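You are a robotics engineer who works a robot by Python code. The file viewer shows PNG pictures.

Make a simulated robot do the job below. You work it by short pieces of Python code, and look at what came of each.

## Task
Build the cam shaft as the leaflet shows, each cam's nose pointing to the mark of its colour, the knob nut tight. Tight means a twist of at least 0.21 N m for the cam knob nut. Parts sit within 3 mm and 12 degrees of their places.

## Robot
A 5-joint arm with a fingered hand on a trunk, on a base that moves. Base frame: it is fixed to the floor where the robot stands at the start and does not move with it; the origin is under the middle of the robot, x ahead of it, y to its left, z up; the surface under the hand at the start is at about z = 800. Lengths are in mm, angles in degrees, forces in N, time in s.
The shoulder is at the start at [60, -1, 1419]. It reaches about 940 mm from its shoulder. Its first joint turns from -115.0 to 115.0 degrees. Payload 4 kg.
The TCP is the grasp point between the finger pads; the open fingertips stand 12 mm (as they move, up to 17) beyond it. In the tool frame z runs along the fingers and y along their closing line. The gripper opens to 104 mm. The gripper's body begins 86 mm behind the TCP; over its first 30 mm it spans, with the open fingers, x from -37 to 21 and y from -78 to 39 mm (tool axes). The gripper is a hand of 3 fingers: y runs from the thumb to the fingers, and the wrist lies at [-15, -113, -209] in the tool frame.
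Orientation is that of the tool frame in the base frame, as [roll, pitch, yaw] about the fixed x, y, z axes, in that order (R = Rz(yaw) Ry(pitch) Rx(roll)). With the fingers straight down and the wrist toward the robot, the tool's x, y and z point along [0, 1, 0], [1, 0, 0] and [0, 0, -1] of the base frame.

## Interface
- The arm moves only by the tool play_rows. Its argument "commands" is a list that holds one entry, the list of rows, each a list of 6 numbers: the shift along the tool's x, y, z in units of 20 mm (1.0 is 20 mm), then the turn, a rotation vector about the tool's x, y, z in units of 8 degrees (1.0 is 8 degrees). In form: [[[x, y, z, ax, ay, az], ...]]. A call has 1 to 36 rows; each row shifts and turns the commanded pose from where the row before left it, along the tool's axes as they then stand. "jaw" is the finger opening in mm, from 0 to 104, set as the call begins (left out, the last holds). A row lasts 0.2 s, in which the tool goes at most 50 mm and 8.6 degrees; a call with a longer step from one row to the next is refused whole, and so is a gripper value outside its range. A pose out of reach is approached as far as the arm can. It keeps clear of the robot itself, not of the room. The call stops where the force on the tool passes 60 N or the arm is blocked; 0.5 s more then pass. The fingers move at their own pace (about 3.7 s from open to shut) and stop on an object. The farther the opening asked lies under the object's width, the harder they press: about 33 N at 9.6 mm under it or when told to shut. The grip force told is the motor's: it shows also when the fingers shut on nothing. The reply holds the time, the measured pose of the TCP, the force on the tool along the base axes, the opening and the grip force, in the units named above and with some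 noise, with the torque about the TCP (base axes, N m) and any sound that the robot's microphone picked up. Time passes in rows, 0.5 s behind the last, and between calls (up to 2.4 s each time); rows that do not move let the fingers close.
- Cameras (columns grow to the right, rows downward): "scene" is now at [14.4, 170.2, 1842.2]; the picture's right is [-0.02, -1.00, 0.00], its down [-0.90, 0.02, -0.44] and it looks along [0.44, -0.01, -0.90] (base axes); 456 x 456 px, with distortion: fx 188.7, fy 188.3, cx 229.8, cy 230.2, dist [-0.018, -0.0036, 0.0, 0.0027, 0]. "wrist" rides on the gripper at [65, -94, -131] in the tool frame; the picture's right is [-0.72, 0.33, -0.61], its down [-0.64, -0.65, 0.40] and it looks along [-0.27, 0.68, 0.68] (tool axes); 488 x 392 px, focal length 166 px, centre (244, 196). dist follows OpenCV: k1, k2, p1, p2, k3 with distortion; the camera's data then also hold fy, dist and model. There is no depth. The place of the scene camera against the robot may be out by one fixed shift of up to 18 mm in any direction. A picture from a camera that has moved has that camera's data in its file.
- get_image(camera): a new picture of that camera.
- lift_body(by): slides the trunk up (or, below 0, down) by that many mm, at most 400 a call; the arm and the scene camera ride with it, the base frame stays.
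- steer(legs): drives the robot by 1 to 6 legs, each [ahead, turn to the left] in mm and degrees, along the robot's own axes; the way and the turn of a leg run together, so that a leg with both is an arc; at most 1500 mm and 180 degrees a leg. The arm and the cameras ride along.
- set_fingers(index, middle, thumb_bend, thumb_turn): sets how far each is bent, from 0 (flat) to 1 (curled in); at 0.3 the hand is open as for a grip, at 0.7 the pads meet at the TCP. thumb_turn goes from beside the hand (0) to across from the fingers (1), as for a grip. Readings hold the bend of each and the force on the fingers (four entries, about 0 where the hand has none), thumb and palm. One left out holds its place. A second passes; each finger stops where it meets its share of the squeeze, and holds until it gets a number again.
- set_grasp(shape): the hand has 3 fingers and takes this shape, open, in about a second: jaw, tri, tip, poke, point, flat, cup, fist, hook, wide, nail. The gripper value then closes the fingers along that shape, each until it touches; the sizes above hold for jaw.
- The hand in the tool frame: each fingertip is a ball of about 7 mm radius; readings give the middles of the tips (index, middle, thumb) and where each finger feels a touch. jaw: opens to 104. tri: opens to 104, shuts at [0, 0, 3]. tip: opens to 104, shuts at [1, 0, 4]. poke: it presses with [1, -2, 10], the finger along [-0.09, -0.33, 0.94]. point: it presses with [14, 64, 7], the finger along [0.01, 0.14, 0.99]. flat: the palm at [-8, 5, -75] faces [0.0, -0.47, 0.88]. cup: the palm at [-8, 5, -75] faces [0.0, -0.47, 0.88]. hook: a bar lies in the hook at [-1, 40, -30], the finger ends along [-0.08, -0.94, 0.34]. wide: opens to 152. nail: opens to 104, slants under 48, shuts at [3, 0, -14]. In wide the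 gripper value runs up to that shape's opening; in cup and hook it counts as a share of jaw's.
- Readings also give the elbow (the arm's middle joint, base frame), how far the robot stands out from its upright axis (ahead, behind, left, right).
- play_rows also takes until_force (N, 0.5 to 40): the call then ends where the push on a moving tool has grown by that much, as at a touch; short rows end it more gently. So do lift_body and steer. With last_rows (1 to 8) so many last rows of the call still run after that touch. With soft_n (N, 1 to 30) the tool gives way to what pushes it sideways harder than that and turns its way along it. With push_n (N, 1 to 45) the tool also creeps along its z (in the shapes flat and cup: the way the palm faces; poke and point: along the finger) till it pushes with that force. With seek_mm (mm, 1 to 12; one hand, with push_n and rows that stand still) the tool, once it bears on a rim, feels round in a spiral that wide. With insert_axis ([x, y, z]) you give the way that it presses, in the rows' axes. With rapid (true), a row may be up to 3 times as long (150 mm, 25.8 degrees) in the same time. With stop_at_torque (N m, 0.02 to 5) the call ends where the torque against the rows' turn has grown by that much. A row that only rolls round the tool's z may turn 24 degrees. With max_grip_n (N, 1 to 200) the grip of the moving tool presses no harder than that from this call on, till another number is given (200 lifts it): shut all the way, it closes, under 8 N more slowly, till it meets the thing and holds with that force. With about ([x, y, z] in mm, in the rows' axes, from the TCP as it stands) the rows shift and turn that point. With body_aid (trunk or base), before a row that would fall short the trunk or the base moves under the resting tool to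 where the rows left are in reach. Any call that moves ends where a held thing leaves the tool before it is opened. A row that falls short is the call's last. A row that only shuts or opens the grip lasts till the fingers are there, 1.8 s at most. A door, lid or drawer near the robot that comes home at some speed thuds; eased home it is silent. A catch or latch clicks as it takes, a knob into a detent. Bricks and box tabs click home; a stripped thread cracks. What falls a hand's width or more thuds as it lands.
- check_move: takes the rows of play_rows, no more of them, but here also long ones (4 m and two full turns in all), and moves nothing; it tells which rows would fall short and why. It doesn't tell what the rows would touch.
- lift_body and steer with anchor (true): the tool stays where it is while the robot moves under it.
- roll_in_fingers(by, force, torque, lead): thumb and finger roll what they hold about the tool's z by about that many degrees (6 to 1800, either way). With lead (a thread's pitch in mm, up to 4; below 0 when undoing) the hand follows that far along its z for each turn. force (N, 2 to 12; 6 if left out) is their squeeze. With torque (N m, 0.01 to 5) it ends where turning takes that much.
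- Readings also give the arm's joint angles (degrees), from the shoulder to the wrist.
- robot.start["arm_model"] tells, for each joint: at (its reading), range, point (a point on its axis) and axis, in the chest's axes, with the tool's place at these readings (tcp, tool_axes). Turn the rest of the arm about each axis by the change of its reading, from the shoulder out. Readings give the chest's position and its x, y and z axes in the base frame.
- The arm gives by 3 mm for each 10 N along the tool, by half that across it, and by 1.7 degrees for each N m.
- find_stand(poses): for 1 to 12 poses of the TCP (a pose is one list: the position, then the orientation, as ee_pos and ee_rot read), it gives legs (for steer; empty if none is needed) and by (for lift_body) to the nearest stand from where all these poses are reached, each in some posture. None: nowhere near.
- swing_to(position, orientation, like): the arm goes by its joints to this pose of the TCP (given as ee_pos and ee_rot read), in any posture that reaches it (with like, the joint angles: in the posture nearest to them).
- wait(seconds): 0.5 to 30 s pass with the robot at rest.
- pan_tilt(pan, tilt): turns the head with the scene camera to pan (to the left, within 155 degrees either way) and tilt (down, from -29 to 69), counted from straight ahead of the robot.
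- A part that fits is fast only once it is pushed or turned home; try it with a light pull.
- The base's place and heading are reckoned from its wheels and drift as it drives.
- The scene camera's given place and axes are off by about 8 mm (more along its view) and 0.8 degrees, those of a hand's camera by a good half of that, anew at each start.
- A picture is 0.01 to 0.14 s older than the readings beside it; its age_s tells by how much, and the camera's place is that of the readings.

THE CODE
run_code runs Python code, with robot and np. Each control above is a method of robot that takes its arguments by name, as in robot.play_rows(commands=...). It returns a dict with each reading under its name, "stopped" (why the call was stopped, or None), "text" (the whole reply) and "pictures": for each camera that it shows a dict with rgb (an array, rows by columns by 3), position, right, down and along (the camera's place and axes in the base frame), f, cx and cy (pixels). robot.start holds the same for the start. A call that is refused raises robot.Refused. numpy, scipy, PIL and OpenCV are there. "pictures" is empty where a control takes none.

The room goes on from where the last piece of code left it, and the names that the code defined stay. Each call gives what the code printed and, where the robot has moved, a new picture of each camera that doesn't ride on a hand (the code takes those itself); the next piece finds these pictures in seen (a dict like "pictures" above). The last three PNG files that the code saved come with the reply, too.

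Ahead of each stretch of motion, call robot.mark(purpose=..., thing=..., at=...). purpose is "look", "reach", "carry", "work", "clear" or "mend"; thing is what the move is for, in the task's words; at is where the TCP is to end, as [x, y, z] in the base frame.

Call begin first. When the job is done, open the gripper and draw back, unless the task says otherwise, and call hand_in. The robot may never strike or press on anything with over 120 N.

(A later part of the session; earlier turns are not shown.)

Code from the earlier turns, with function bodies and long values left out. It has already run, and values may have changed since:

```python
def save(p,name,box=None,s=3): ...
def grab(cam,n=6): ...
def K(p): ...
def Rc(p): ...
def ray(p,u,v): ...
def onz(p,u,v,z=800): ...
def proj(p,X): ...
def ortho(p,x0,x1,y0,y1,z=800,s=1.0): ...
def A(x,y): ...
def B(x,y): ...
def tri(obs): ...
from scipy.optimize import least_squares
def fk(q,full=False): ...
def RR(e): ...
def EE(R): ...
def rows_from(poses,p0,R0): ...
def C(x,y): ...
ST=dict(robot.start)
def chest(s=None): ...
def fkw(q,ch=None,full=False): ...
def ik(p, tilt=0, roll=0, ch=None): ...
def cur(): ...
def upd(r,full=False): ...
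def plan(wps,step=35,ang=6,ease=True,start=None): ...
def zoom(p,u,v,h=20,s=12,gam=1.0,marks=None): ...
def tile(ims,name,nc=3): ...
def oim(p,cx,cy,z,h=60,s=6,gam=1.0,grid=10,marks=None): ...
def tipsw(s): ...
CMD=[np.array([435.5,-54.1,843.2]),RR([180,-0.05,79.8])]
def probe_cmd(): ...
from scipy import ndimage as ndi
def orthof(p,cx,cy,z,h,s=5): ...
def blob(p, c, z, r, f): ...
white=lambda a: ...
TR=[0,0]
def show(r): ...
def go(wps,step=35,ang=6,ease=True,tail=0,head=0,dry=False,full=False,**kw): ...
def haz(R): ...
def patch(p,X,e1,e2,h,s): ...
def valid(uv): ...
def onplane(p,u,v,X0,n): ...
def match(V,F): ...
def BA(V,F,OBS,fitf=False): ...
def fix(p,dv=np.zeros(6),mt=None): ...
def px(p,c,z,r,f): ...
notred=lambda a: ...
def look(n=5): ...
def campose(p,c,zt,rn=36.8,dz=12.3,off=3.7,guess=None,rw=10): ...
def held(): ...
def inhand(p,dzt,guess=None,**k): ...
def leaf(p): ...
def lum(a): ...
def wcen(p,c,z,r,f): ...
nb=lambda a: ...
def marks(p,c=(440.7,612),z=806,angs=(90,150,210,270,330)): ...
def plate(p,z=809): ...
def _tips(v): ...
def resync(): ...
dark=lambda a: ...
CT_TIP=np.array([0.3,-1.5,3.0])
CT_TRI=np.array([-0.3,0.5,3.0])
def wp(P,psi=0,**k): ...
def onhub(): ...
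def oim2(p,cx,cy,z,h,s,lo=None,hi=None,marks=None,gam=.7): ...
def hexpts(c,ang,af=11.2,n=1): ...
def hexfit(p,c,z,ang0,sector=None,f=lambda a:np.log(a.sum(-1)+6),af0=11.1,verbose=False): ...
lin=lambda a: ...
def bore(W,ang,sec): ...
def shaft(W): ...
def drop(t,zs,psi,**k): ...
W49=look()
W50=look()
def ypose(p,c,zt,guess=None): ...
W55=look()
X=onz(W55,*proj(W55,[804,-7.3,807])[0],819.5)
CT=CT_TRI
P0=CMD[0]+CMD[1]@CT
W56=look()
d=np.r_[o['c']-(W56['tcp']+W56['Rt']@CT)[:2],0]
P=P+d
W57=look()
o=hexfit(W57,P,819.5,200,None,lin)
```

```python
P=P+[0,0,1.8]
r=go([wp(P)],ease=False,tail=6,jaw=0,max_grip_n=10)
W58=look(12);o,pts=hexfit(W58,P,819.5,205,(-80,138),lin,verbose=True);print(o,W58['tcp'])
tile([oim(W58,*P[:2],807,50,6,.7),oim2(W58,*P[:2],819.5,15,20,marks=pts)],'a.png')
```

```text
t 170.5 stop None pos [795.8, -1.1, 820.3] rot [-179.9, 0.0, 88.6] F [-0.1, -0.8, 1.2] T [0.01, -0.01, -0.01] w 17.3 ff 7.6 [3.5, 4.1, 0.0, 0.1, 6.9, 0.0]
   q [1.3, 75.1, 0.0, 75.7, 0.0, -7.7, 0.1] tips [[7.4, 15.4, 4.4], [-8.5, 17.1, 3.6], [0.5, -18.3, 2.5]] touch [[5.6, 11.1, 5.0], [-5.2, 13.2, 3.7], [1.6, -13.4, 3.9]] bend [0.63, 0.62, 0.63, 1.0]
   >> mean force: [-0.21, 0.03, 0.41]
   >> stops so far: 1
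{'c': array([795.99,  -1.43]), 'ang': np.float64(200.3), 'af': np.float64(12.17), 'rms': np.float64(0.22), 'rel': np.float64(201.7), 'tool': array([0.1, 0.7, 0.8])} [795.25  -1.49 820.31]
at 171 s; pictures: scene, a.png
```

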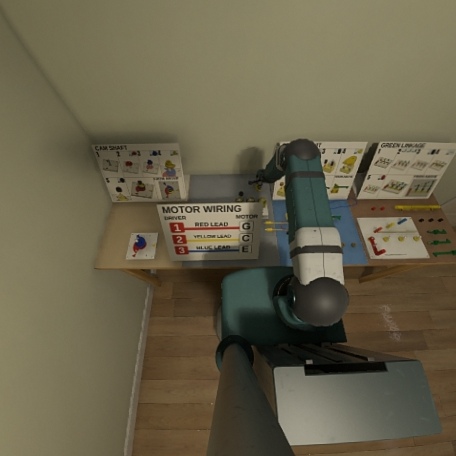

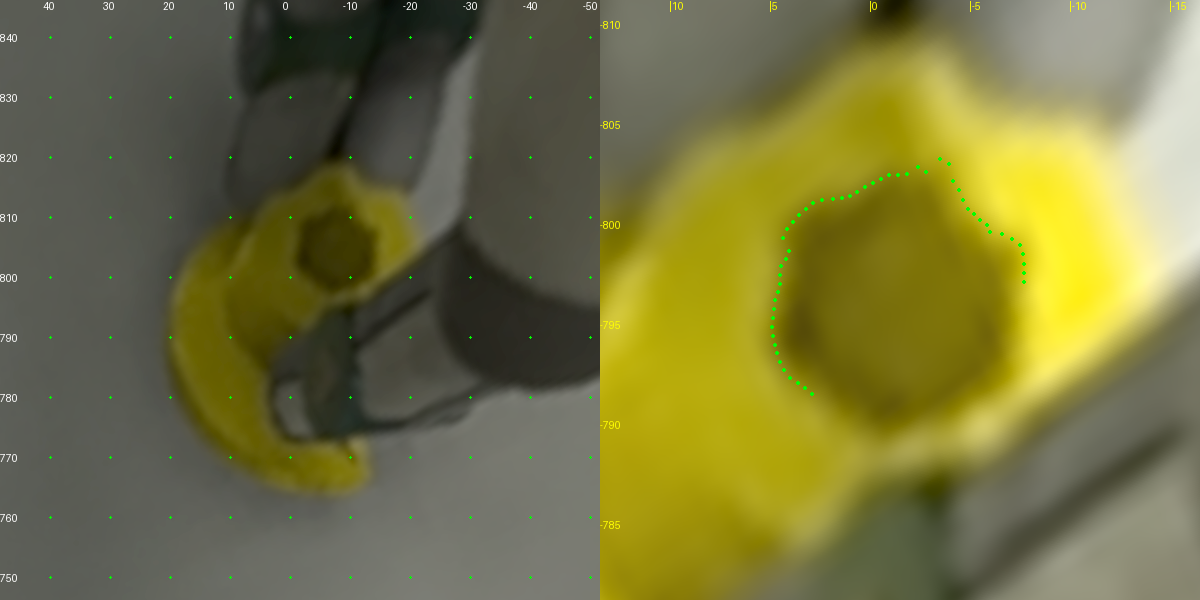

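```python
PSI=5.0
r=go([wp(P-[0,0,1.0],PSI)],ang=3,ease=False)
W59=look(12);o=hexfit(W59,P,819.5,205,None,lin);print(o,W59['tcp'])
assert onhub()
CT=o['tool'].copy()
robot.mark(purpose='carry',thing='yellow cam',at=[438,610,876])
r=go([wp(p,PSI) for p in ([796,-1,860],[770,30,1040],[690,170,1138],[570,430,1142],[475,585,1112],[441,609,1010],[438.3,609.8,940])],step=44)
W60=look(12)
o,pts,X=bore(W60,202,(0,360));print(o,X)
print(shaft(W60))
tile([oim2(W60,*X,15,14,marks=pts),zoom(W59,235,235,30,7,.6),zoom(W60,235,235,30,7,.6)],'a.png')
tile([oim(W60,439,610,814.5,80,4,1),oim(W60,439,610,X[2]-12.3,40,8,.7)],'b.png')
```

```text
t 171.4 stop None pos [795.3, -0.8, 820.3] rot [-179.8, 3.7, 93.9] F [-0.1, 0.9, 1.3] T [0.01, 0.01, -0.03] w 17.8 ff 8.4 [4.3, 3.6, 0.0, 0.0, 8.0, 0.0]
   q [1.0, 75.1, 0.0, 75.7, 0.0, -7.7, -6.2] tips [[8.8, 15.3, 4.0], [-8.9, 16.3, 3.9], [0.5, -18.3, 2.5]] touch [[6.5, 11.5, 3.7], [-5.5, 12.0, 3.9], [1.0, -13.0, 2.8]] bend [0.64, 0.63, 0.63, 1.0]
   >> stops so far: 1
{'c': array([796.23,  -1.11]), 'ang': np.float64(205.9), 'af': np.float64(12.24), 'rms': np.float64(0.18), 'rel': np.float64(201.9), 'tool': array([-0.1,  0.8,  1.2])} [795.38  -1.03 820.67]
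t 177.2 stop None pos [437.4, 607.2, 941.6] rot [-179.9, 3.7, 158.0] F [-0.6, 0.4, -0.5] T [0.03, -0.01, 0.02] w 18.1 ff 9.6 [5.4, 5.1, 0.0, 0.0, 9.4, 0.0]
   q [-62.9, 60.6, 0.0, 80.6, 0.0, 1.8, -6.2] tips [[8.7, 15.5, 4.5], [-8.9, 16.3, 3.9], [0.5, -18.3, 2.5]] touch [[6.4, 11.0, 3.5], [-5.9, 12.0, 3.4], [1.1, -12.4, 3.4]] bend [0.63, 0.63, 0.62, 1.0]
   >> stops so far: 1
{'c': array([438.67, 608.68]), 'ang': np.float64(269.0), 'af': np.float64(12.42), 'rms': np.float64(0.38), 'rel': np.float64(201.0), 'tool': array([-0.2,  1.5,  1.2])} [438.36 608.1  940.23]
(array([[437.16, 674.41, 814.5 ],
       [383.53, 578.93, 814.5 ],
       [489.13, 578.45, 814.5 ]]), array([436.61, 610.6 , 814.5 ]))
at 177 s; pictures: scene, a.png, b.png
```

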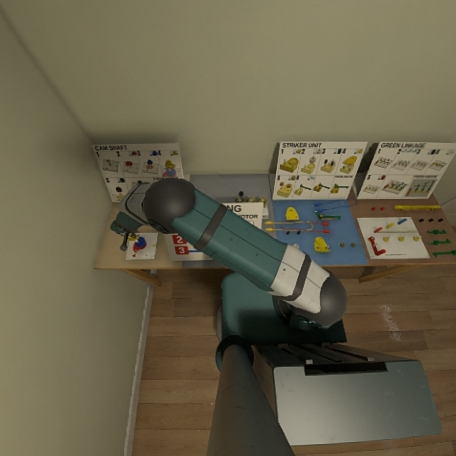

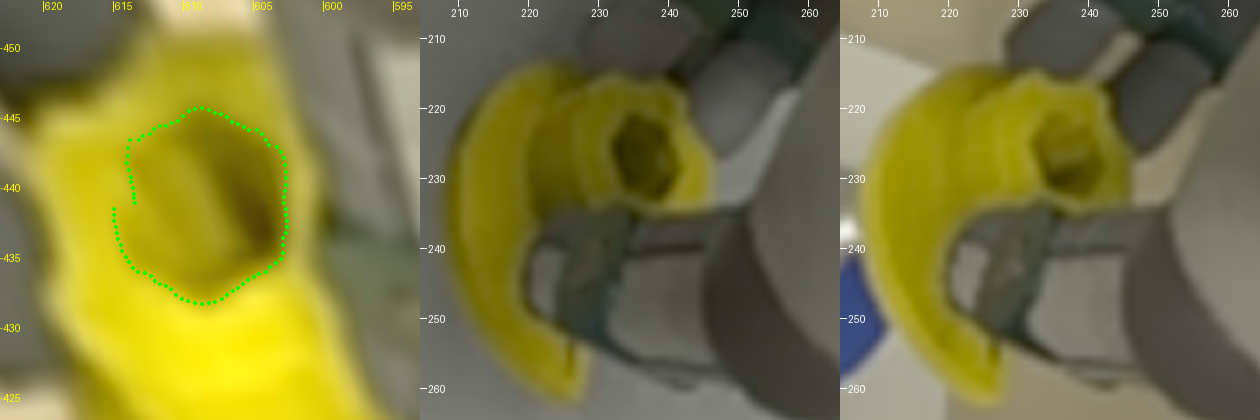

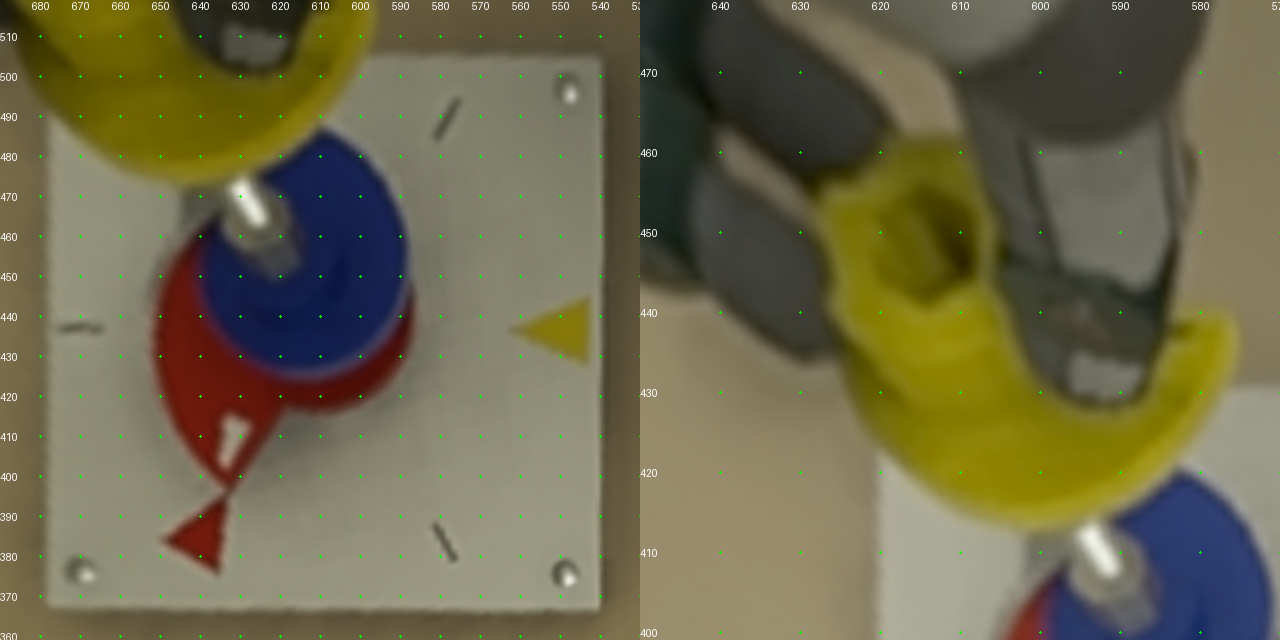

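```python
print(resync())
t=CMD[0]+CMD[1]@CT+[-2.2,.3,0]
r=drop(t,[934,924,915,912],PSI)
W61=look(8)
def shaft(W,c=(436.5,608.9)):
    m=marks(W,c,814.5,(210,270));a=m[0,:2]+[52.95,30.1];b=m[1,:2]+[.1,60.6];return a,b,(a+b)/2
o,pts,X=bore(W61,202,(0,360));print(o,X);s=shaft(W61);print(s,shaft(W60))
d=s[2]-o['c'];print(d)
assert np.linalg.norm(d)<2.5
t=t+np.r_[d,0]
r=drop(t,list(np.arange(909,868,-2.5)),PSI,until_force=5)
W62=look(8);print(W62['tcp'],shaft(W62))
tile([oim(W62,439,610,814.5,80,4,1),zoom(W62,230,235,40,8,.7)],'a.png')
```

```text
(array([438.32, 608.95, 941.57]), array([-179.99,    3.76,  158.04]))
t 178.3 stop None pos [435.4, 608.7, 914.4] rot [-179.8, 3.5, 158.0] F [0.0, -0.7, 0.2] T [-0.02, -0.01, -0.01] w 18.1 ff 10.2 [5.4, 5.1, 0.0, 0.1, 9.4, 0.1]
   q [-63.1, 64.3, 0.0, 78.5, 0.0, 0.2, -6.1] tips [[8.7, 15.5, 4.5], [-8.9, 16.3, 3.9], [0.5, -18.3, 2.5]] touch [[7.6, 10.7, 3.9], [-5.9, 12.5, 4.0], [0.8, -12.6, 2.6]] bend [0.63, 0.63, 0.62, 1.0]
   >> stops so far: 1
{'c': array([436.43, 610.68]), 'ang': np.float64(268.2), 'af': np.float64(12.46), 'rms': np.float64(0.41), 'rel': np.float64(200.2), 'tool': array([-0.2,  1.5,  1.2])} [436.1  610.08 912.07]
(array([436.51, 609.45]), array([436.35, 609.93]), array([436.43, 609.69])) (array([436.48, 609.03]), array([436.6 , 609.46]), array([436.54, 609.25]))
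[-0.   -0.99]
t 182.3 stop stopped in row 17: the force on the tool changed by as much as was asked; the commanded pose now lies on the row's line, as far along as the tool got pos [436.0, 609.1, 876.2] rot [-179.9, 3.5, 158.0] F [3.7, 0.1, 0.6] T [0.03, 0.02, -0.01] w 17.9 ff 9.9 [6.1, 5.4, 0.0, 0.0, 9.4, 0.0]
   q [-63.1, 69.5, 0.0, 75.3, 0.0, -1.8, -6.0] tips [[9.0, 15.0, 3.9], [-8.9, 16.3, 3.9], [0.5, -18.3, 2.5]] touch [[7.1, 10.7, 4.2], [-6.4, 12.5, 3.6], [0.2, -13.4, 2.9]] bend [0.64, 0.63, 0.63, 1.0]
   >> stops so far: 1
   >> stopped in row 17: the force on the tool changed by as much as was asked; the commanded pose now lies on the row's line, as far along as the tool got
[436.19 609.78 875.97] (array([436.84, 609.97]), array([436.44, 610.2 ]), array([436.64, 610.09]))
at 182 s; pictures: scene, a.png
```

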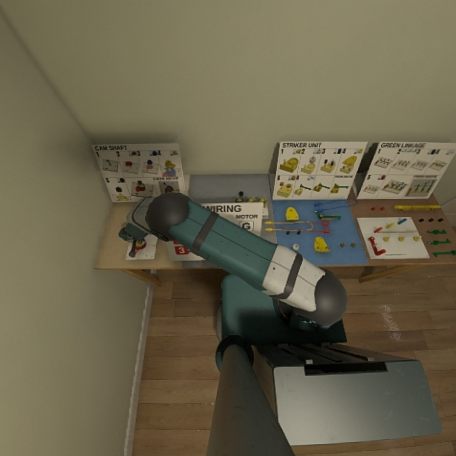

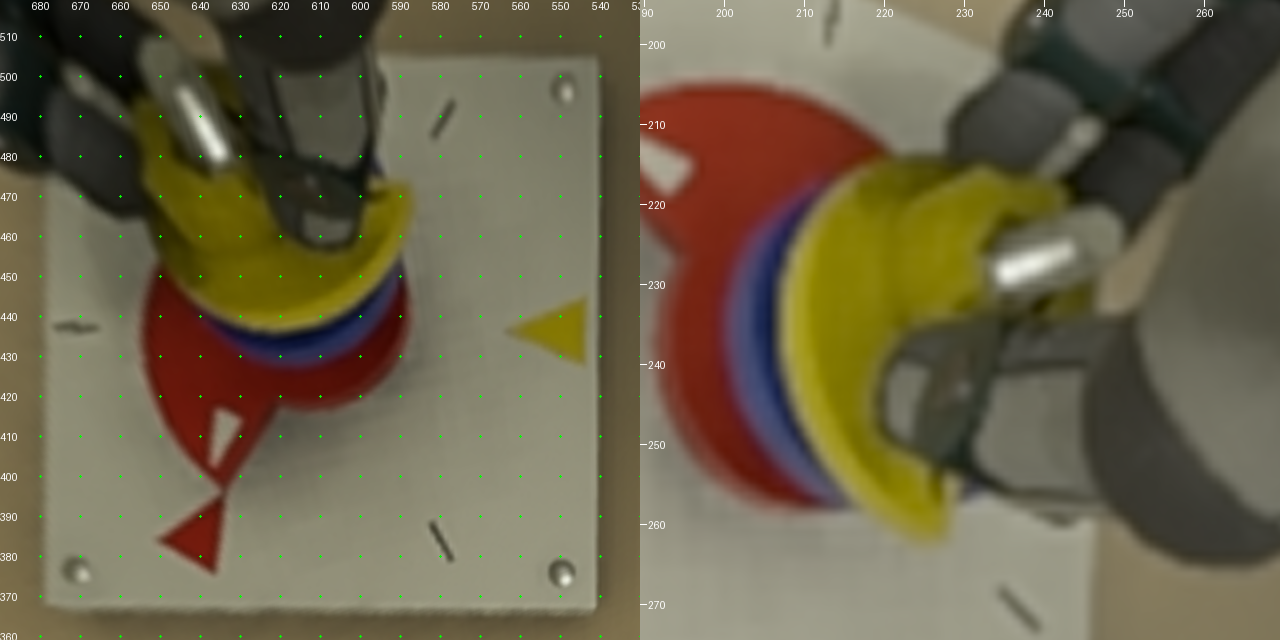

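```python
robot.mark(purpose='clear',thing='yellow cam',at=[437,610,945])
t=CMD[0].copy()
r=go([[t[0],t[1],905,*TR],[437,610,950]],step=25,head=2,jaw=46)
W63=look()
robot.mark(purpose='reach',thing='knob nut',at=[747,103,813])
r=go([[445,606,1040],[478,578,1118],[570,430,1142],[690,215,1135],[742,115,1020],[747,103,850]],step=44)
print(resync())
W64=look(10)
tile([oim(W63,437,610,863,70,4.5,.8),oim(W64,747,103,815,45,7,.5)],'a.png')
save(W64,'b.png',None,2)
```

```text
t 184.9 stop None pos [436.3, 611.2, 951.4] rot [-179.8, 0.1, 153.0] F [0.5, -0.3, 0.5] T [0.01, 0.02, 0.01] w 43.8 ff 0.1 [0.0, 0.0, 0.0, 0.0, 0.0, 0.0]
   q [-62.9, 59.7, 0.0, 80.4, 0.0, 3.1, -0.1] tips [[9.5, 30.4, 3.7], [-9.2, 29.5, 4.1], [-0.2, -31.3, 2.5]] touch None bend [0.53, 0.52, 0.53, 1.0]
   >> stops so far: 1
t 190.2 stop None pos [746.6, 100.4, 849.2] rot [-179.7, 0.3, 98.4] F [-0.3, 0.2, 0.0] T [0.0, -0.03, -0.01] w 43.8 ff 0.0 [0.0, 0.0, 0.0, 0.1, 0.1, 0.0]
   q [-8.3, 67.0, 0.0, 89.4, 0.0, -13.2, -0.3] tips [[9.5, 30.4, 3.7], [-9.2, 29.5, 4.1], [-0.2, -31.3, 2.5]] touch None bend [0.53, 0.52, 0.53, 1.0]
   >> stops so far: 1
(array([746.99, 102.93, 849.82]), array([180. ,   0. ,  98.4]))
at 190 s; pictures: scene, a.png, b.png
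```

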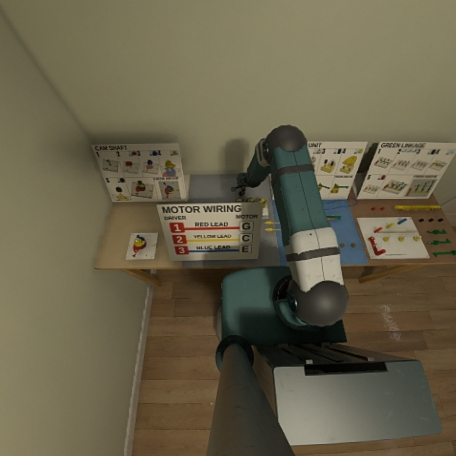

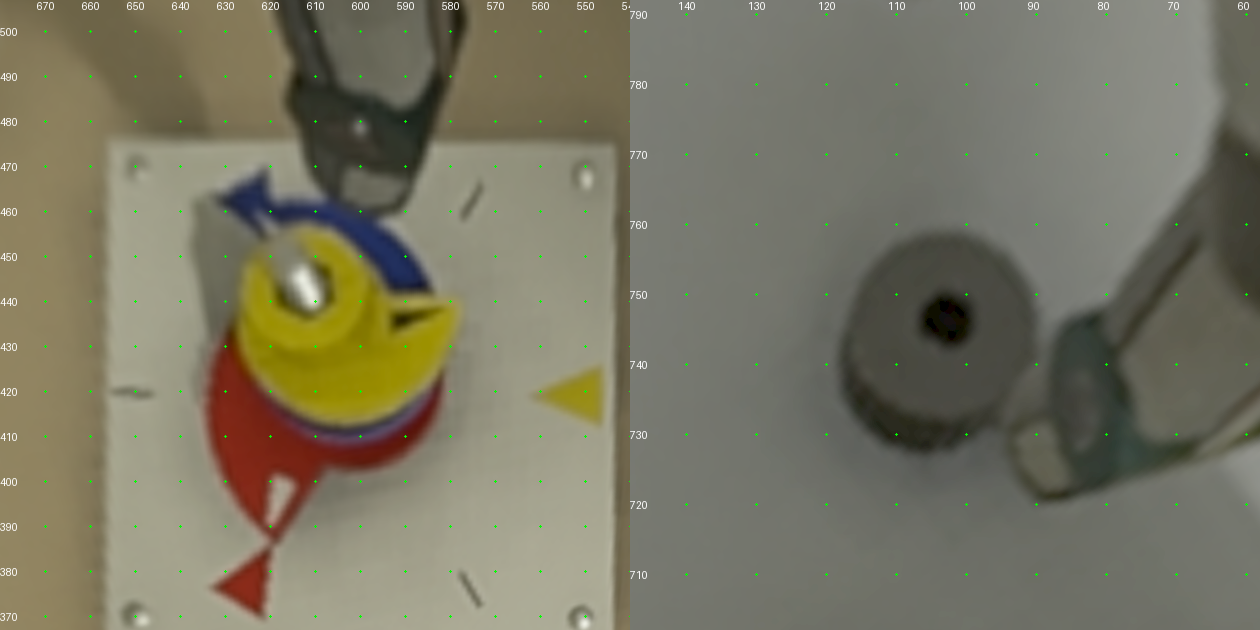

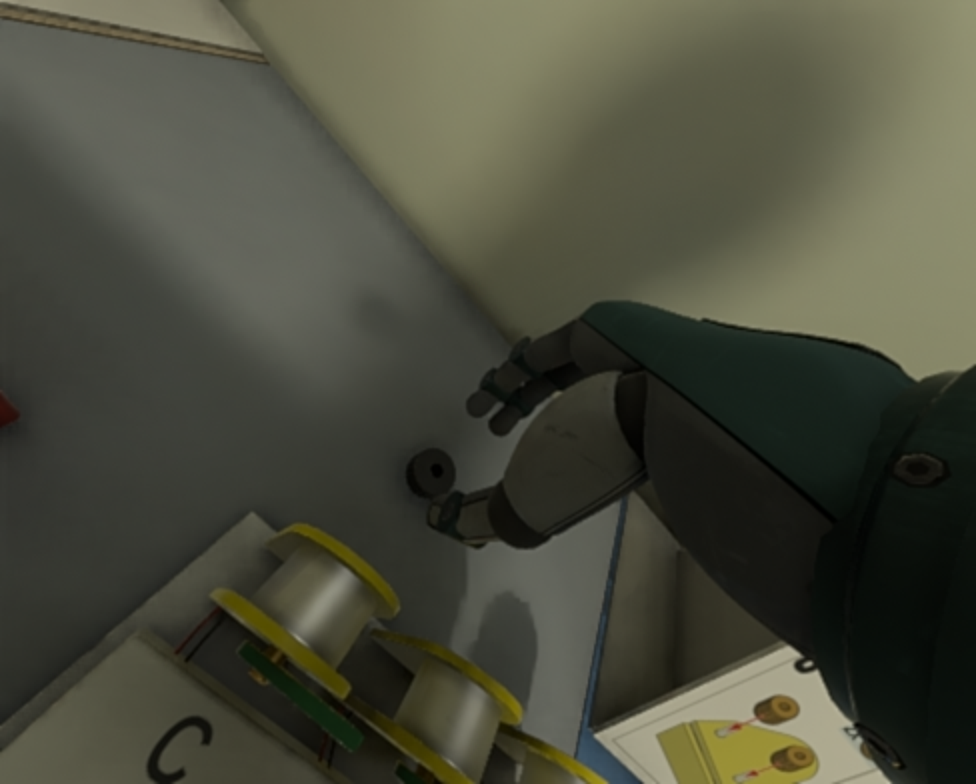

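```python
def circfit(p,c,z,sector,sign=1,r0=13.2,f=lin,fixr=None,w=3.5):
    c=np.array(c[:2],float)
    for it in range(2):
        a,X,Y=orthof(p,c[0],c[1],z,20,10);g=f(a);rs=np.arange(r0-w,r0+w,.05);pts=[]
        for t in np.radians(np.arange(*sector,4.)):
            v=ndi.map_coordinates(g,[(20-rs*np.cos(t))*10,(20-rs*np.sin(t))*10],order=1)
            k=(sign*ndi.gaussian_filter1d(v,6,order=1,mode='nearest')).argmax();pts.append(c+rs[k]*np.array([np.cos(t),np.sin(t)]))
        pts=np.array(pts)
        s=least_squares(lambda x:np.r_[np.linalg.norm(pts-x[:2],axis=1)-x[2],0 if fixr is None else (x[2]-fixr)*100],[*c,fixr or r0],loss='soft_l1',f_scale=.2);c=s.x[:2]
    return s.x,pts
top,pt=circfit(W64,(747,102.3),812,(-100,70));print(top)
bot,pb=circfit(W64,(747,102.3),801.3,(100,200),fixr=top[2]);print(bot)
t50,_=circfit(W50,(748,103),812,(-40,140));t49,_=circfit(W49,(748,104),812,(-70,90));print(t50,t49)
print(tri([(W64,*proj(W64,[*top[:2],812])[0]),(W50,*proj(W50,[*t50[:2],812])[0])]))
for z in (809,811,813,815): print(z,onz(W64,*proj(W64,[*top[:2],812])[0],z))
CT=CT_TRI
d=np.r_[bot[:2]-(W64['tcp']+W64['Rt']@CT)[:2],0];print(d)
tile([oim2(W64,745,103,812,22,14,marks=pt),oim2(W64,745,103,801.3,22,14,marks=pb)],'a.png')
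```

```text
[747.55 102.26  13.58]
[747.4  102.2   13.58]
[747.91 103.31  13.82] [748.1  104.12  13.71]
(array([747.45, 102.84, 812.79]), [0.4552640270183742, 0.3189467578798465])
809 [749.33 101.41 809.  ]
811 [748.14 101.98 811.  ]
813 [746.95 102.54 813.  ]
815 [745.76 103.1  815.  ]
[-0.22  1.39  0.  ]
at 190 s; pictures: a.png
```

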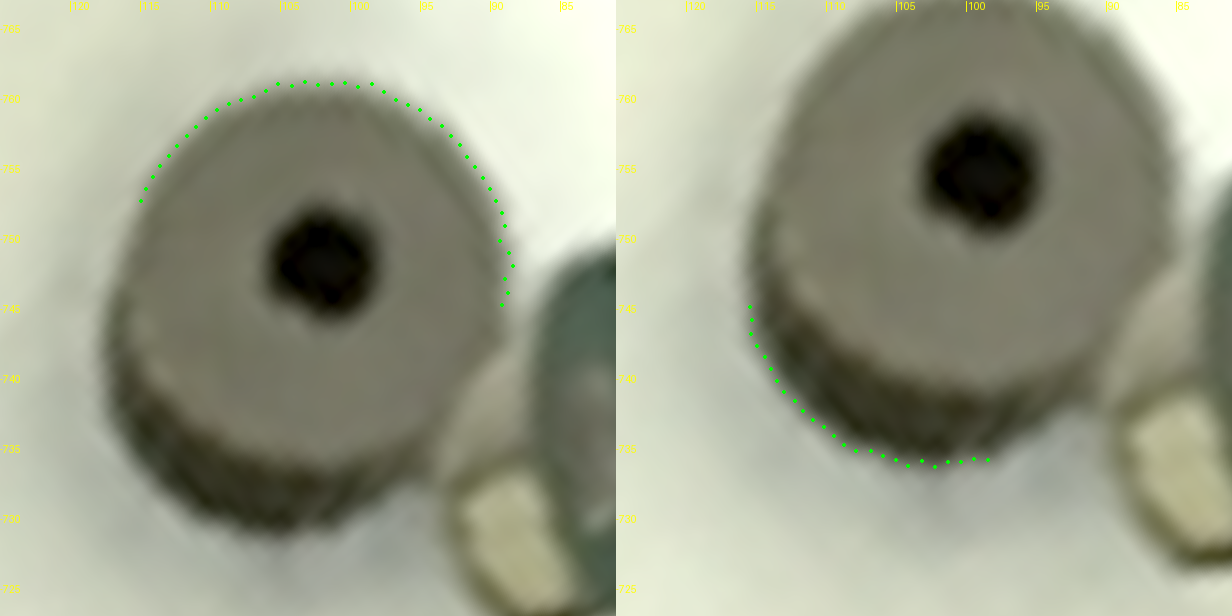

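```python
t=CMD[0]+CMD[1]@CT+d*0.7
r=drop(t,[842,837,832,827,822,818,815,813,811,809,807,805],0,until_force=2,jaw=42)
W65=look(8);h=blob(W65,(747.4,102.2),813.3,7.5,dark)[0];print(h,W65['Rt'].T@(h-W65['tcp']),W65['tcp'])
d=np.r_[h[:2]-(W65['tcp']+W65['Rt']@CT)[:2],0];print(d)
assert np.linalg.norm(d)<3 and ST['ee_pos'][2]<814.5
P=CMD[0]+CMD[1]@CT+d+[0,0,1.6]
r=go([wp(P)],ease=False,tail=6,jaw=0,max_grip_n=10)
W66=look(10);h=blob(W66,(747.4,102.2),813.3,6.5,dark)[0];KT=W66['Rt'].T@(h-W66['tcp']);print(h,KT,W66['tcp'])
tile([zoom(W65,235,230,30,10,.5),zoom(W66,235,230,30,10,.5,proj(W66,h))],'a.png')
```

```text
t 193.1 stop stopped in row 12: the force on the tool changed by as much as was asked; the commanded pose now lies on the row's line, as far along as the tool got pos [748.3, 105.2, 813.0] rot [-179.8, 0.2, 98.5] F [0.1, -0.4, -0.2] T [-0.01, 0.04, 0.0] w 42.6 ff 0.0 [0.0, 0.2, 0.0, 0.1, 0.0, 0.0]
   q [-8.4, 72.6, 0.0, 85.2, 0.0, -14.6, -0.1] tips [[9.1, 28.4, 4.3], [-8.4, 27.5, 2.9], [0.1, -27.9, 1.9]] touch None bend [0.54, 0.54, 0.53, 1.0]
   >> stops so far: 1
   >> stopped in row 12: the force on the tool changed by as much as was asked; the commanded pose now lies on the row's line, as far along as the tool got
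[746.87 103.35 813.3 ] [-0.67 -0.12 -0.9 ] [746.89 104.03 812.4 ]
[-0.55 -0.45  0.  ]
t 194.9 stop None pos [745.0, 104.3, 813.8] rot [-179.8, 0.2, 98.5] F [0.1, -1.1, 0.1] T [0.03, 0.0, 0.01] w 19.9 ff 9.4 [4.5, 5.3, 0.0, 0.0, 9.7, 0.1]
   q [-8.4, 72.2, 0.0, 85.7, 0.0, -14.8, -0.2] tips [[8.8, 16.4, 5.1], [-9.3, 16.7, 4.8], [0.6, -18.0, 3.1]] touch [[5.4, 13.1, 4.2], [-7.2, 12.6, 4.0], [0.4, -12.9, 2.8]] bend [0.62, 0.62, 0.62, 1.0]
   >> mean force: [-0.1, 0.21, 0.18]
   >> stops so far: 1
[747.71 104.21 813.3 ] [0.21 1.38 0.77] [746.38 103.81 814.08]
at 195 s; pictures: scene, a.png
```

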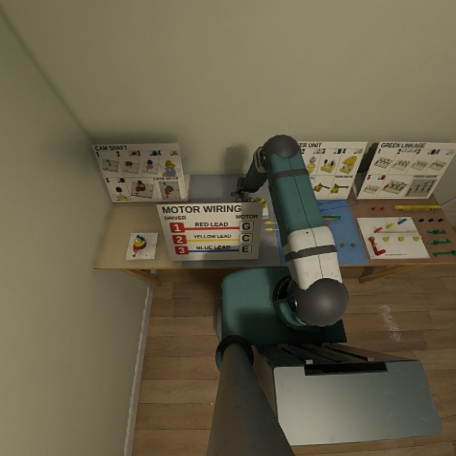

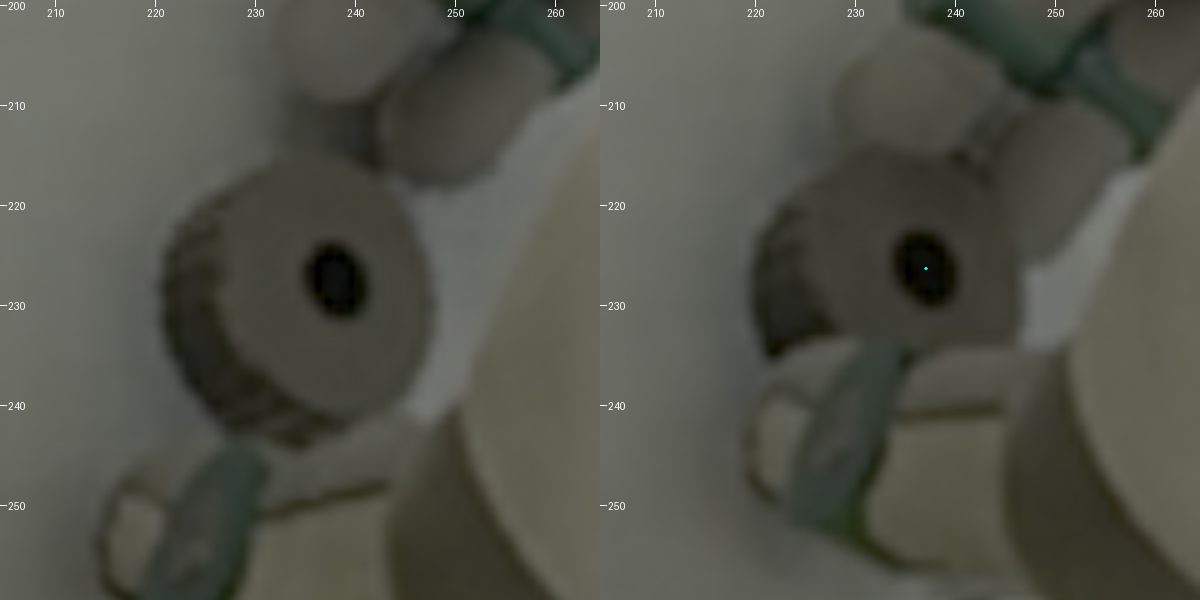

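```python
CT=KT.copy()
robot.mark(purpose='carry',thing='knob nut',at=[436,608.5,900])
r=go([wp(p) for p in ([747.7,104,860],[738,120,1040],[685,220,1138],[570,430,1142],[475,585,1112],[440,609,1010],[436.5,609.7,940])],step=44)
print(resync())
def knob(W):
    X=W['tcp']+W['Rt']@CT;h=blob(W,X,X[2],6.5,dark)[0];return h,W['Rt'].T@(h-W['tcp'])
W67=look(10);k=knob(W67);s=shaft(W67);print(k,s)
d=s[2]-k[0][:2];print(d)
tile([zoom(W66,235,230,30,8,.5),zoom(W67,220,235,40,6,.6,proj(W67,[k[0],[*s[2],890.3]]))],'a.png')
```

```text
t 200.5 stop None pos [437.5, 610.4, 938.9] rot [-179.8, -0.2, 152.6] F [1.0, 0.5, 0.3] T [0.0, 0.02, -0.01] w 20.0 ff 9.4 [4.4, 5.3, 0.0, 0.1, 9.4, 0.0]
   q [-62.7, 61.1, 0.0, 79.9, 0.0, 2.2, 0.2] tips [[9.4, 15.9, 3.9], [-9.3, 16.7, 4.8], [-0.8, -17.9, 3.3]] touch [[5.7, 10.8, 3.8], [-7.1, 12.9, 3.2], [0.6, -13.6, 2.6]] bend [0.63, 0.62, 0.62, 1.0]
   >> stops so far: 1
(array([436.09, 608.3 , 941.75]), array([-180.  ,   -0.02,  152.85]))
(array([438.6 , 610.93, 938.32]), array([-0.49,  0.88,  0.77])) (array([436.79, 609.65]), array([436.57, 609.92]), array([436.68, 609.78]))
[-1.92 -1.15]
at 200 s; pictures: scene, a.png
```

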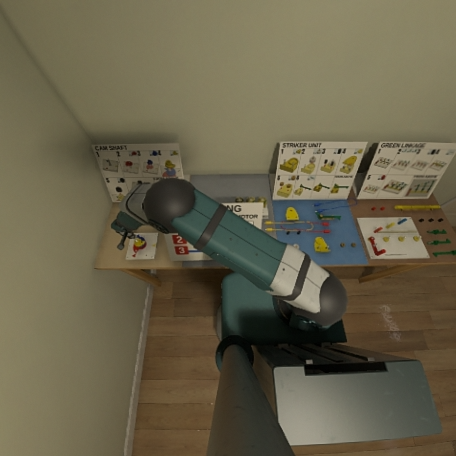

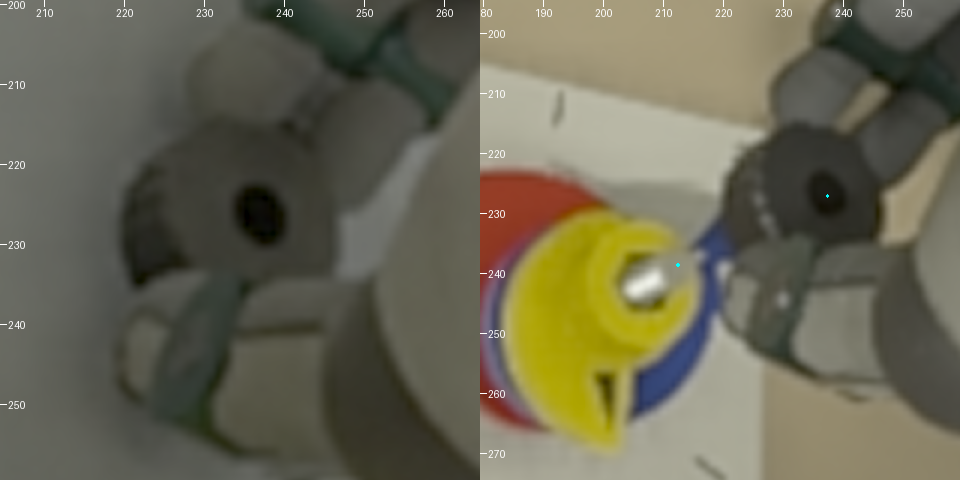

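```python
def knob(W):
    X=W['tcp']+W['Rt']@CT;h=wcen(W,X,X[2],6.5,lambda a:-a.sum(-1));return h,W['Rt'].T@(h-W['tcp'])
print(knob(W66),knob(W67))
d=s[2]-knob(W67)[0][:2]
t=CMD[0]+CMD[1]@CT+np.r_[d,0]
r=drop(t,[934,923,913,909],0)
W68=look(10);k=knob(W68);s=shaft(W68);d=s[2]-k[0][:2];print(k,s,d)
assert np.linalg.norm(d)<2.5
t=t+np.r_[d*.8,0]
r=drop(t,list(np.arange(908,886,-1.2)),0,until_force=3)
W69=look(10);k=knob(W69);s=shaft(W69);d=s[2]-k[0][:2];print(k,s,d)
tile([zoom(W68,230,235,35,8,.6),zoom(W69,230,235,35,8,.6,proj(W69,[k[0],[*s[2],890.3]]))],'a.png')
```

```text
(array([747.73, 104.21, 813.3 ]), array([0.2 , 1.4 , 0.77])) (array([438.63, 610.9 , 938.32]), array([-0.52,  0.86,  0.77]))
t 201.6 stop None pos [435.1, 608.9, 910.1] rot [-179.7, 0.2, 152.9] F [-0.2, 0.1, -0.3] T [0.03, 0.0, -0.01] w 20.4 ff 10.3 [5.9, 5.0, 0.0, 0.0, 9.8, 0.0]
   q [-62.8, 64.6, 0.0, 78.6, 0.0, 0.0, -0.1] tips [[7.9, 16.2, 3.9], [-9.3, 16.7, 4.8], [-1.6, -18.5, 2.8]] touch [[6.3, 12.3, 3.6], [-7.5, 12.1, 4.2], [-0.9, -13.9, 3.3]] bend [0.64, 0.63, 0.62, 1.0]
   >> stops so far: 1
(array([436.44, 608.38, 909.33]), array([-1.01,  0.43,  0.78])) (array([437.2 , 609.47]), array([437.05, 609.82]), array([437.12, 609.65])) [0.69 1.27]
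t 204.0 stop stopped in row 9: the force on the tool changed by as much as was asked; the commanded pose now lies on the row's line, as far along as the tool got pos [434.9, 607.4, 901.7] rot [-179.8, 0.2, 152.9] F [0.2, 0.0, 1.6] T [-0.01, -0.01, 0.03] w 20.5 ff 10.1 [6.0, 5.2, 0.1, 0.0, 10.1, 0.0]
   q [-62.8, 65.6, 0.0, 78.2, 0.0, -0.7, -0.1] tips [[8.4, 16.0, 3.3], [-9.3, 16.7, 4.8], [-1.6, -18.5, 2.8]] touch [[6.2, 12.3, 3.7], [-7.1, 12.1, 3.7], [-0.2, -14.7, 2.8]] bend [0.64, 0.63, 0.62, 1.0]
   >> stops so far: 1
   >> stopped in row 9: the force on the tool changed by as much as was asked; the commanded pose now lies on the row's line, as far along as the tool got
(array([436.43, 607.7 , 901.19]), array([-1.13,  0.46,  0.78])) (array([437.34, 609.32]), array([436.99, 609.64]), array([437.16, 609.48])) [0.73 1.79]
at 204 s; pictures: scene, a.png
```

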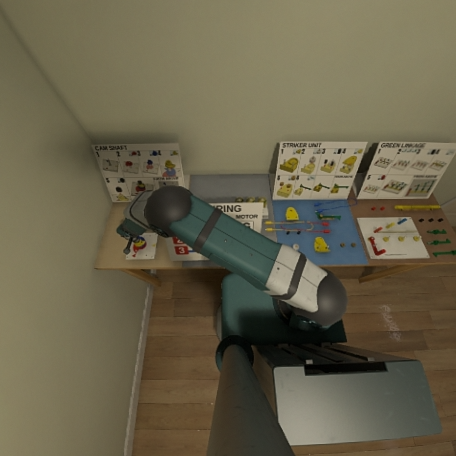

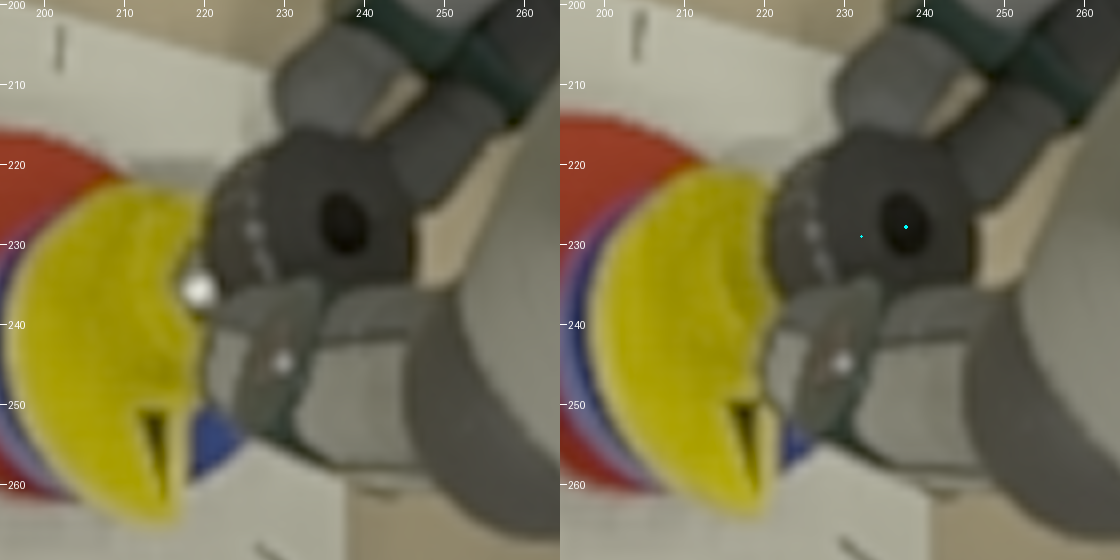

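```python
print(CMD[0])
dl=CMD[1].T@np.r_[d*1.0,0]/20
r=upd(robot.play_rows(commands=[[[float(dl[0]/3),float(dl[1]/3),0,0,0,0]]*3+[[0.]*6]*3],push_n=3));print(resync())
W70=look(10);k=knob(W70);s=shaft(W70);d=s[2]-k[0][:2];print(k,s,d)
tile([zoom(W70,230,235,35,8,.6,proj(W70,[k[0],[*s[2],890.3]]))],'a.png')
```

```text
[434.9  608.18 902.11]
t 205.3 stop None pos [434.3, 608.3, 900.8] rot [-179.9, 0.0, 152.9] F [-0.6, -0.5, 2.2] T [-0.02, 0.0, -0.01] w 20.5 ff 9.8 [5.8, 5.3, 0.0, 0.0, 10.4, 0.0]
   q [-62.9, 65.8, 0.0, 77.8, 0.0, -0.5, -0.1] tips [[8.5, 15.5, 2.3], [-9.1, 16.4, 4.4], [-1.6, -18.5, 2.8]] touch [[6.2, 12.0, 3.1], [-7.4, 12.7, 3.2], [0.3, -13.9, 4.0]] bend [0.64, 0.63, 0.62, 1.0]
   >> mean force: [-0.22, -0.35, 2.7]
   >> stops so far: 1
(array([434.85, 608.83, 900.44]), array([-180.  ,    0.  ,  152.93]))
(array([436.15, 608.48, 900.98]), array([-1.12,  0.52,  0.78])) (array([436.52, 608.73]), array([436.35, 609.17]), array([436.44, 608.95])) [0.29 0.47]
at 205 s; pictures: scene, a.png
```

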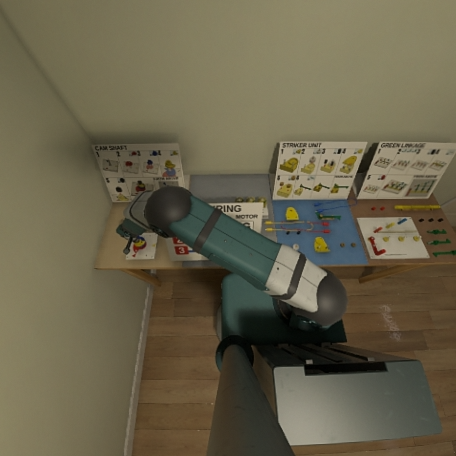

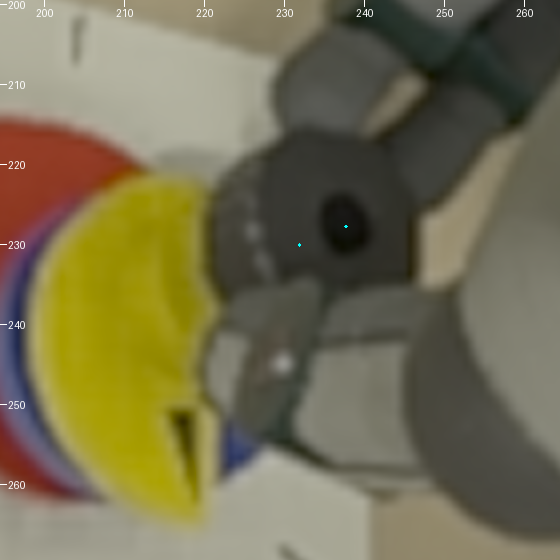

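```python
robot.mark(purpose='work',thing='knob nut',at=[435,608.5,888])
try:
    r=upd(robot.roll_in_fingers(by=15,force=4,lead=1.25));print(resync())
    W71=look(10);k=knob(W71);s=shaft(W71);d=s[2]-k[0][:2];print(k,s,d)
    tile([zoom(W71,230,235,35,8,.6,proj(W71,[k[0],[*s[2],890.3]]))],'a.png')
except robot.Refused as e: print('refused',e)
```

```text
t 214.2 stop None pos [434.3, 608.6, 901.0] rot [-179.8, 0.0, 152.9] F [0.2, 0.7, 0.4] T [0.01, -0.01, -0.02] w 27.4 ff 0.0 [0.1, 0.1, 0.0, 0.0, 0.0, 0.0]
   q [-62.9, 65.8, 0.0, 77.8, 0.0, -0.5, -0.1] tips [[14.1, 18.1, 2.7], [-7.1, 22.1, 3.4], [-4.3, -24.3, 4.5]] touch None bend [0.61, 0.58, 0.58, 1.0]
   >> stops so far: 1
   >> fingers rolled: 13.0
   >> strokes: 4
(array([434.99, 609.28, 902.42]), array([-180.  ,    0.  ,  152.93]))
(array([433.21, 606.81, 901.11]), array([ 0.56, -2.55,  0.79])) (array([436.63, 608.8 ]), array([436.35, 609.18]), array([436.49, 608.99])) [3.28 2.18]
at 214 s; pictures: scene, a.png
```

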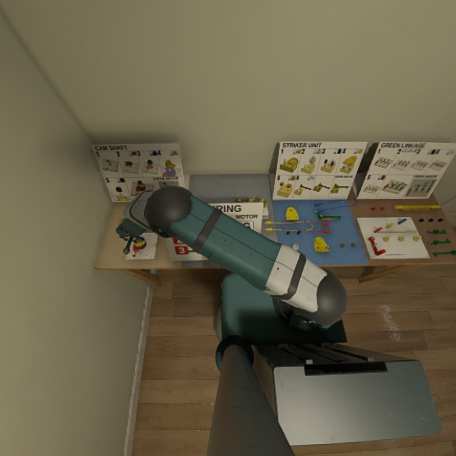

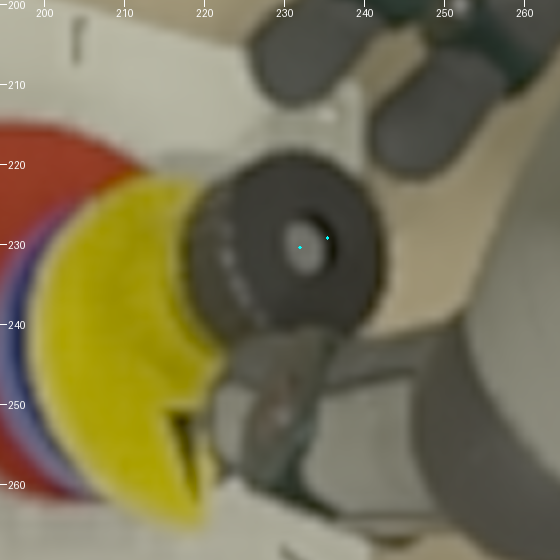

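```python
def nutz(W,z0,s=None,show_=False):
    s=shaft(W)[2] if s is None else s
    h=haz(W['Rt'])
    x,pts=circfit(W,s,z0,(h-75,h+85),r0=13.4,fixr=13.45,w=2.8)
    v=np.r_[x[:2],z0]-W['position'];hv=v[:2]/np.linalg.norm(v[:2])
    k=((s-W['position'][:2])@hv)/(v[:2]@hv);X=W['position']+k*v
    return X,X[:2]-s,pts
X,e,pts=nutz(W71,892.5);print(X,e)
ims=[oim2(W71,*s[2],892.5,22,12,marks=pts)]
ZN=X[2]
CT=CT_TIP
d=np.r_[s[2]-(W71['tcp']+W71['Rt']@CT)[:2],0];print(d)
P=CMD[0]+CMD[1]@CT+d;P[2]=ZN-6
r=go([wp(P+[0,0,21])],step=10,ease=False,tail=1)
upd(robot.set_grasp(shape='tip'))
r=go([wp(P)],step=5,jaw=38)
W72=look(10);s=shaft(W72);X,e,pts=nutz(W72,ZN);print(X,e,s,W72['Rt'].T@(np.r_[s[2],ZN]-W72['tcp']))
ims+=[zoom(W72,235,230,33,8,.6)]
tile(ims,'a.png')
```

```text
[436.65 608.7  892.4 ] [ 0.15 -0.29]
[2.58 1.37 0.  ]
t 214.9 stop None pos [437.3, 611.0, 908.8] rot [-179.8, 0.1, 152.9] F [-0.2, -0.6, 0.2] T [0.0, -0.02, -0.01] w 32.2 ff 0.0 [0.1, 0.0, 0.0, 0.1, 0.1, 0.0]
   q [-62.7, 64.9, 0.0, 78.0, 0.0, 0.3, -0.2] tips [[7.7, 22.6, 3.9], [-9.4, 23.2, 4.2], [0.7, -24.2, 2.9]] touch None bend [0.57, 0.58, 0.58, 1.0]
   >> stops so far: 1
t 215.8 stop None pos [437.4, 611.2, 908.9] rot [-179.8, 0.1, 152.9] F [0.9, 0.7, 0.4] T [-0.01, 0.0, -0.01] w 97.9 ff 0.1 [0.1, 0.1, 0.0, 0.0, 0.1, 0.0]
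   q [-62.7, 64.9, 0.0, 77.9, 0.0, 0.3, -0.2] tips [[1.5, 56.5, 3.5], [-9.5, -1.9, -43.7], [1.0, -59.9, 2.2]] touch None bend [0.31, 0.9, 0.33, 0.96]
   >> stops so far: 1
t 217.6 stop None pos [437.7, 610.0, 888.3] rot [-179.8, 0.1, 152.9] F [-0.4, 0.2, 0.6] T [-0.01, 0.02, -0.02] w 38.1 ff 0.2 [0.0, 0.0, 0.0, 0.1, 0.1, 0.0]
   q [-62.7, 68.0, 0.0, 75.8, 0.0, -0.7, -0.2] tips [[-0.4, 23.9, 3.5], [-9.5, -4.2, -46.6], [0.2, -24.7, 2.7]] touch None bend [0.57, 0.93, 0.55, 1.0]
   >> stops so far: 1
[435.77 608.64 892.17] [ 0.22 -0.4 ] (array([435.77, 608.91]), array([435.34, 609.19]), array([435.56, 609.05])) [ 1.44 -1.94 -4.45]
at 218 s; pictures: scene, a.png
```

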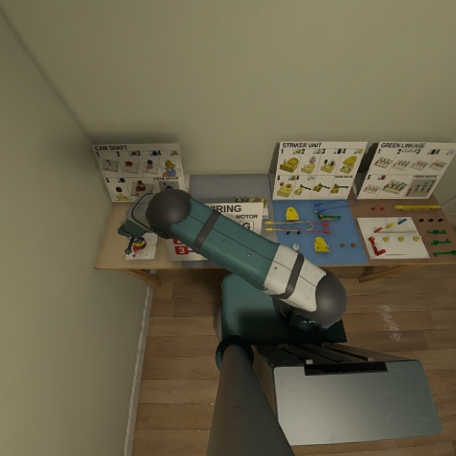

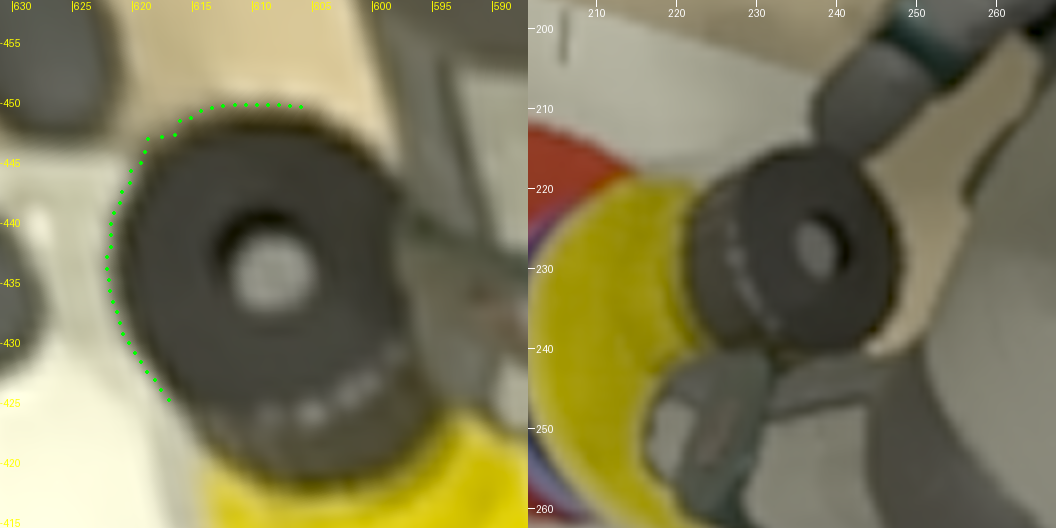

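```python
robot.mark(purpose='work',thing='knob nut',at=[437.5,610,884])
r=upd(robot.roll_in_fingers(by=360,force=5,lead=1.25));print(resync())
W73=look(10);s=shaft(W73);X,e,pts=nutz(W73,891);print(X,e,s,W73['Rt'].T@(np.r_[s[2],X[2]]-W73['tcp']))
tile([oim2(W73,*s[2],891,22,12,marks=pts),zoom(W73,235,230,33,8,.6)],'a.png')
```

```text
t 241.2 stop None pos [438.4, 611.4, 886.7] rot [-179.8, 0.1, 152.9] F [-0.7, -0.1, 0.6] T [-0.01, -0.01, 0.0] w 28.7 ff 0.0 [0.0, 0.1, 0.0, 0.1, 0.0, 0.0]
   q [-62.7, 68.2, 0.0, 75.7, 0.0, -0.7, -0.2] tips [[8.2, 20.1, 3.8], [-9.4, -2.8, -49.0], [-6.9, -22.3, 3.3]] touch None bend [0.6, 0.94, 0.6, 1.0]
   >> mean force: [0.03, 0.27, 0.23]
   >> stops so far: 1
   >> fingers rolled: 360.0
   >> strokes: 10
(array([437.42, 610.26, 887.82]), array([-179.98,   -0.  ,  152.79]))
[436.73 609.73 890.78] [ 0.1  -0.19] (array([436.75, 609.82]), array([436.51, 610.02]), array([436.63, 609.92])) [ 1.15 -2.12 -3.46]
at 241 s; pictures: scene, a.png
```

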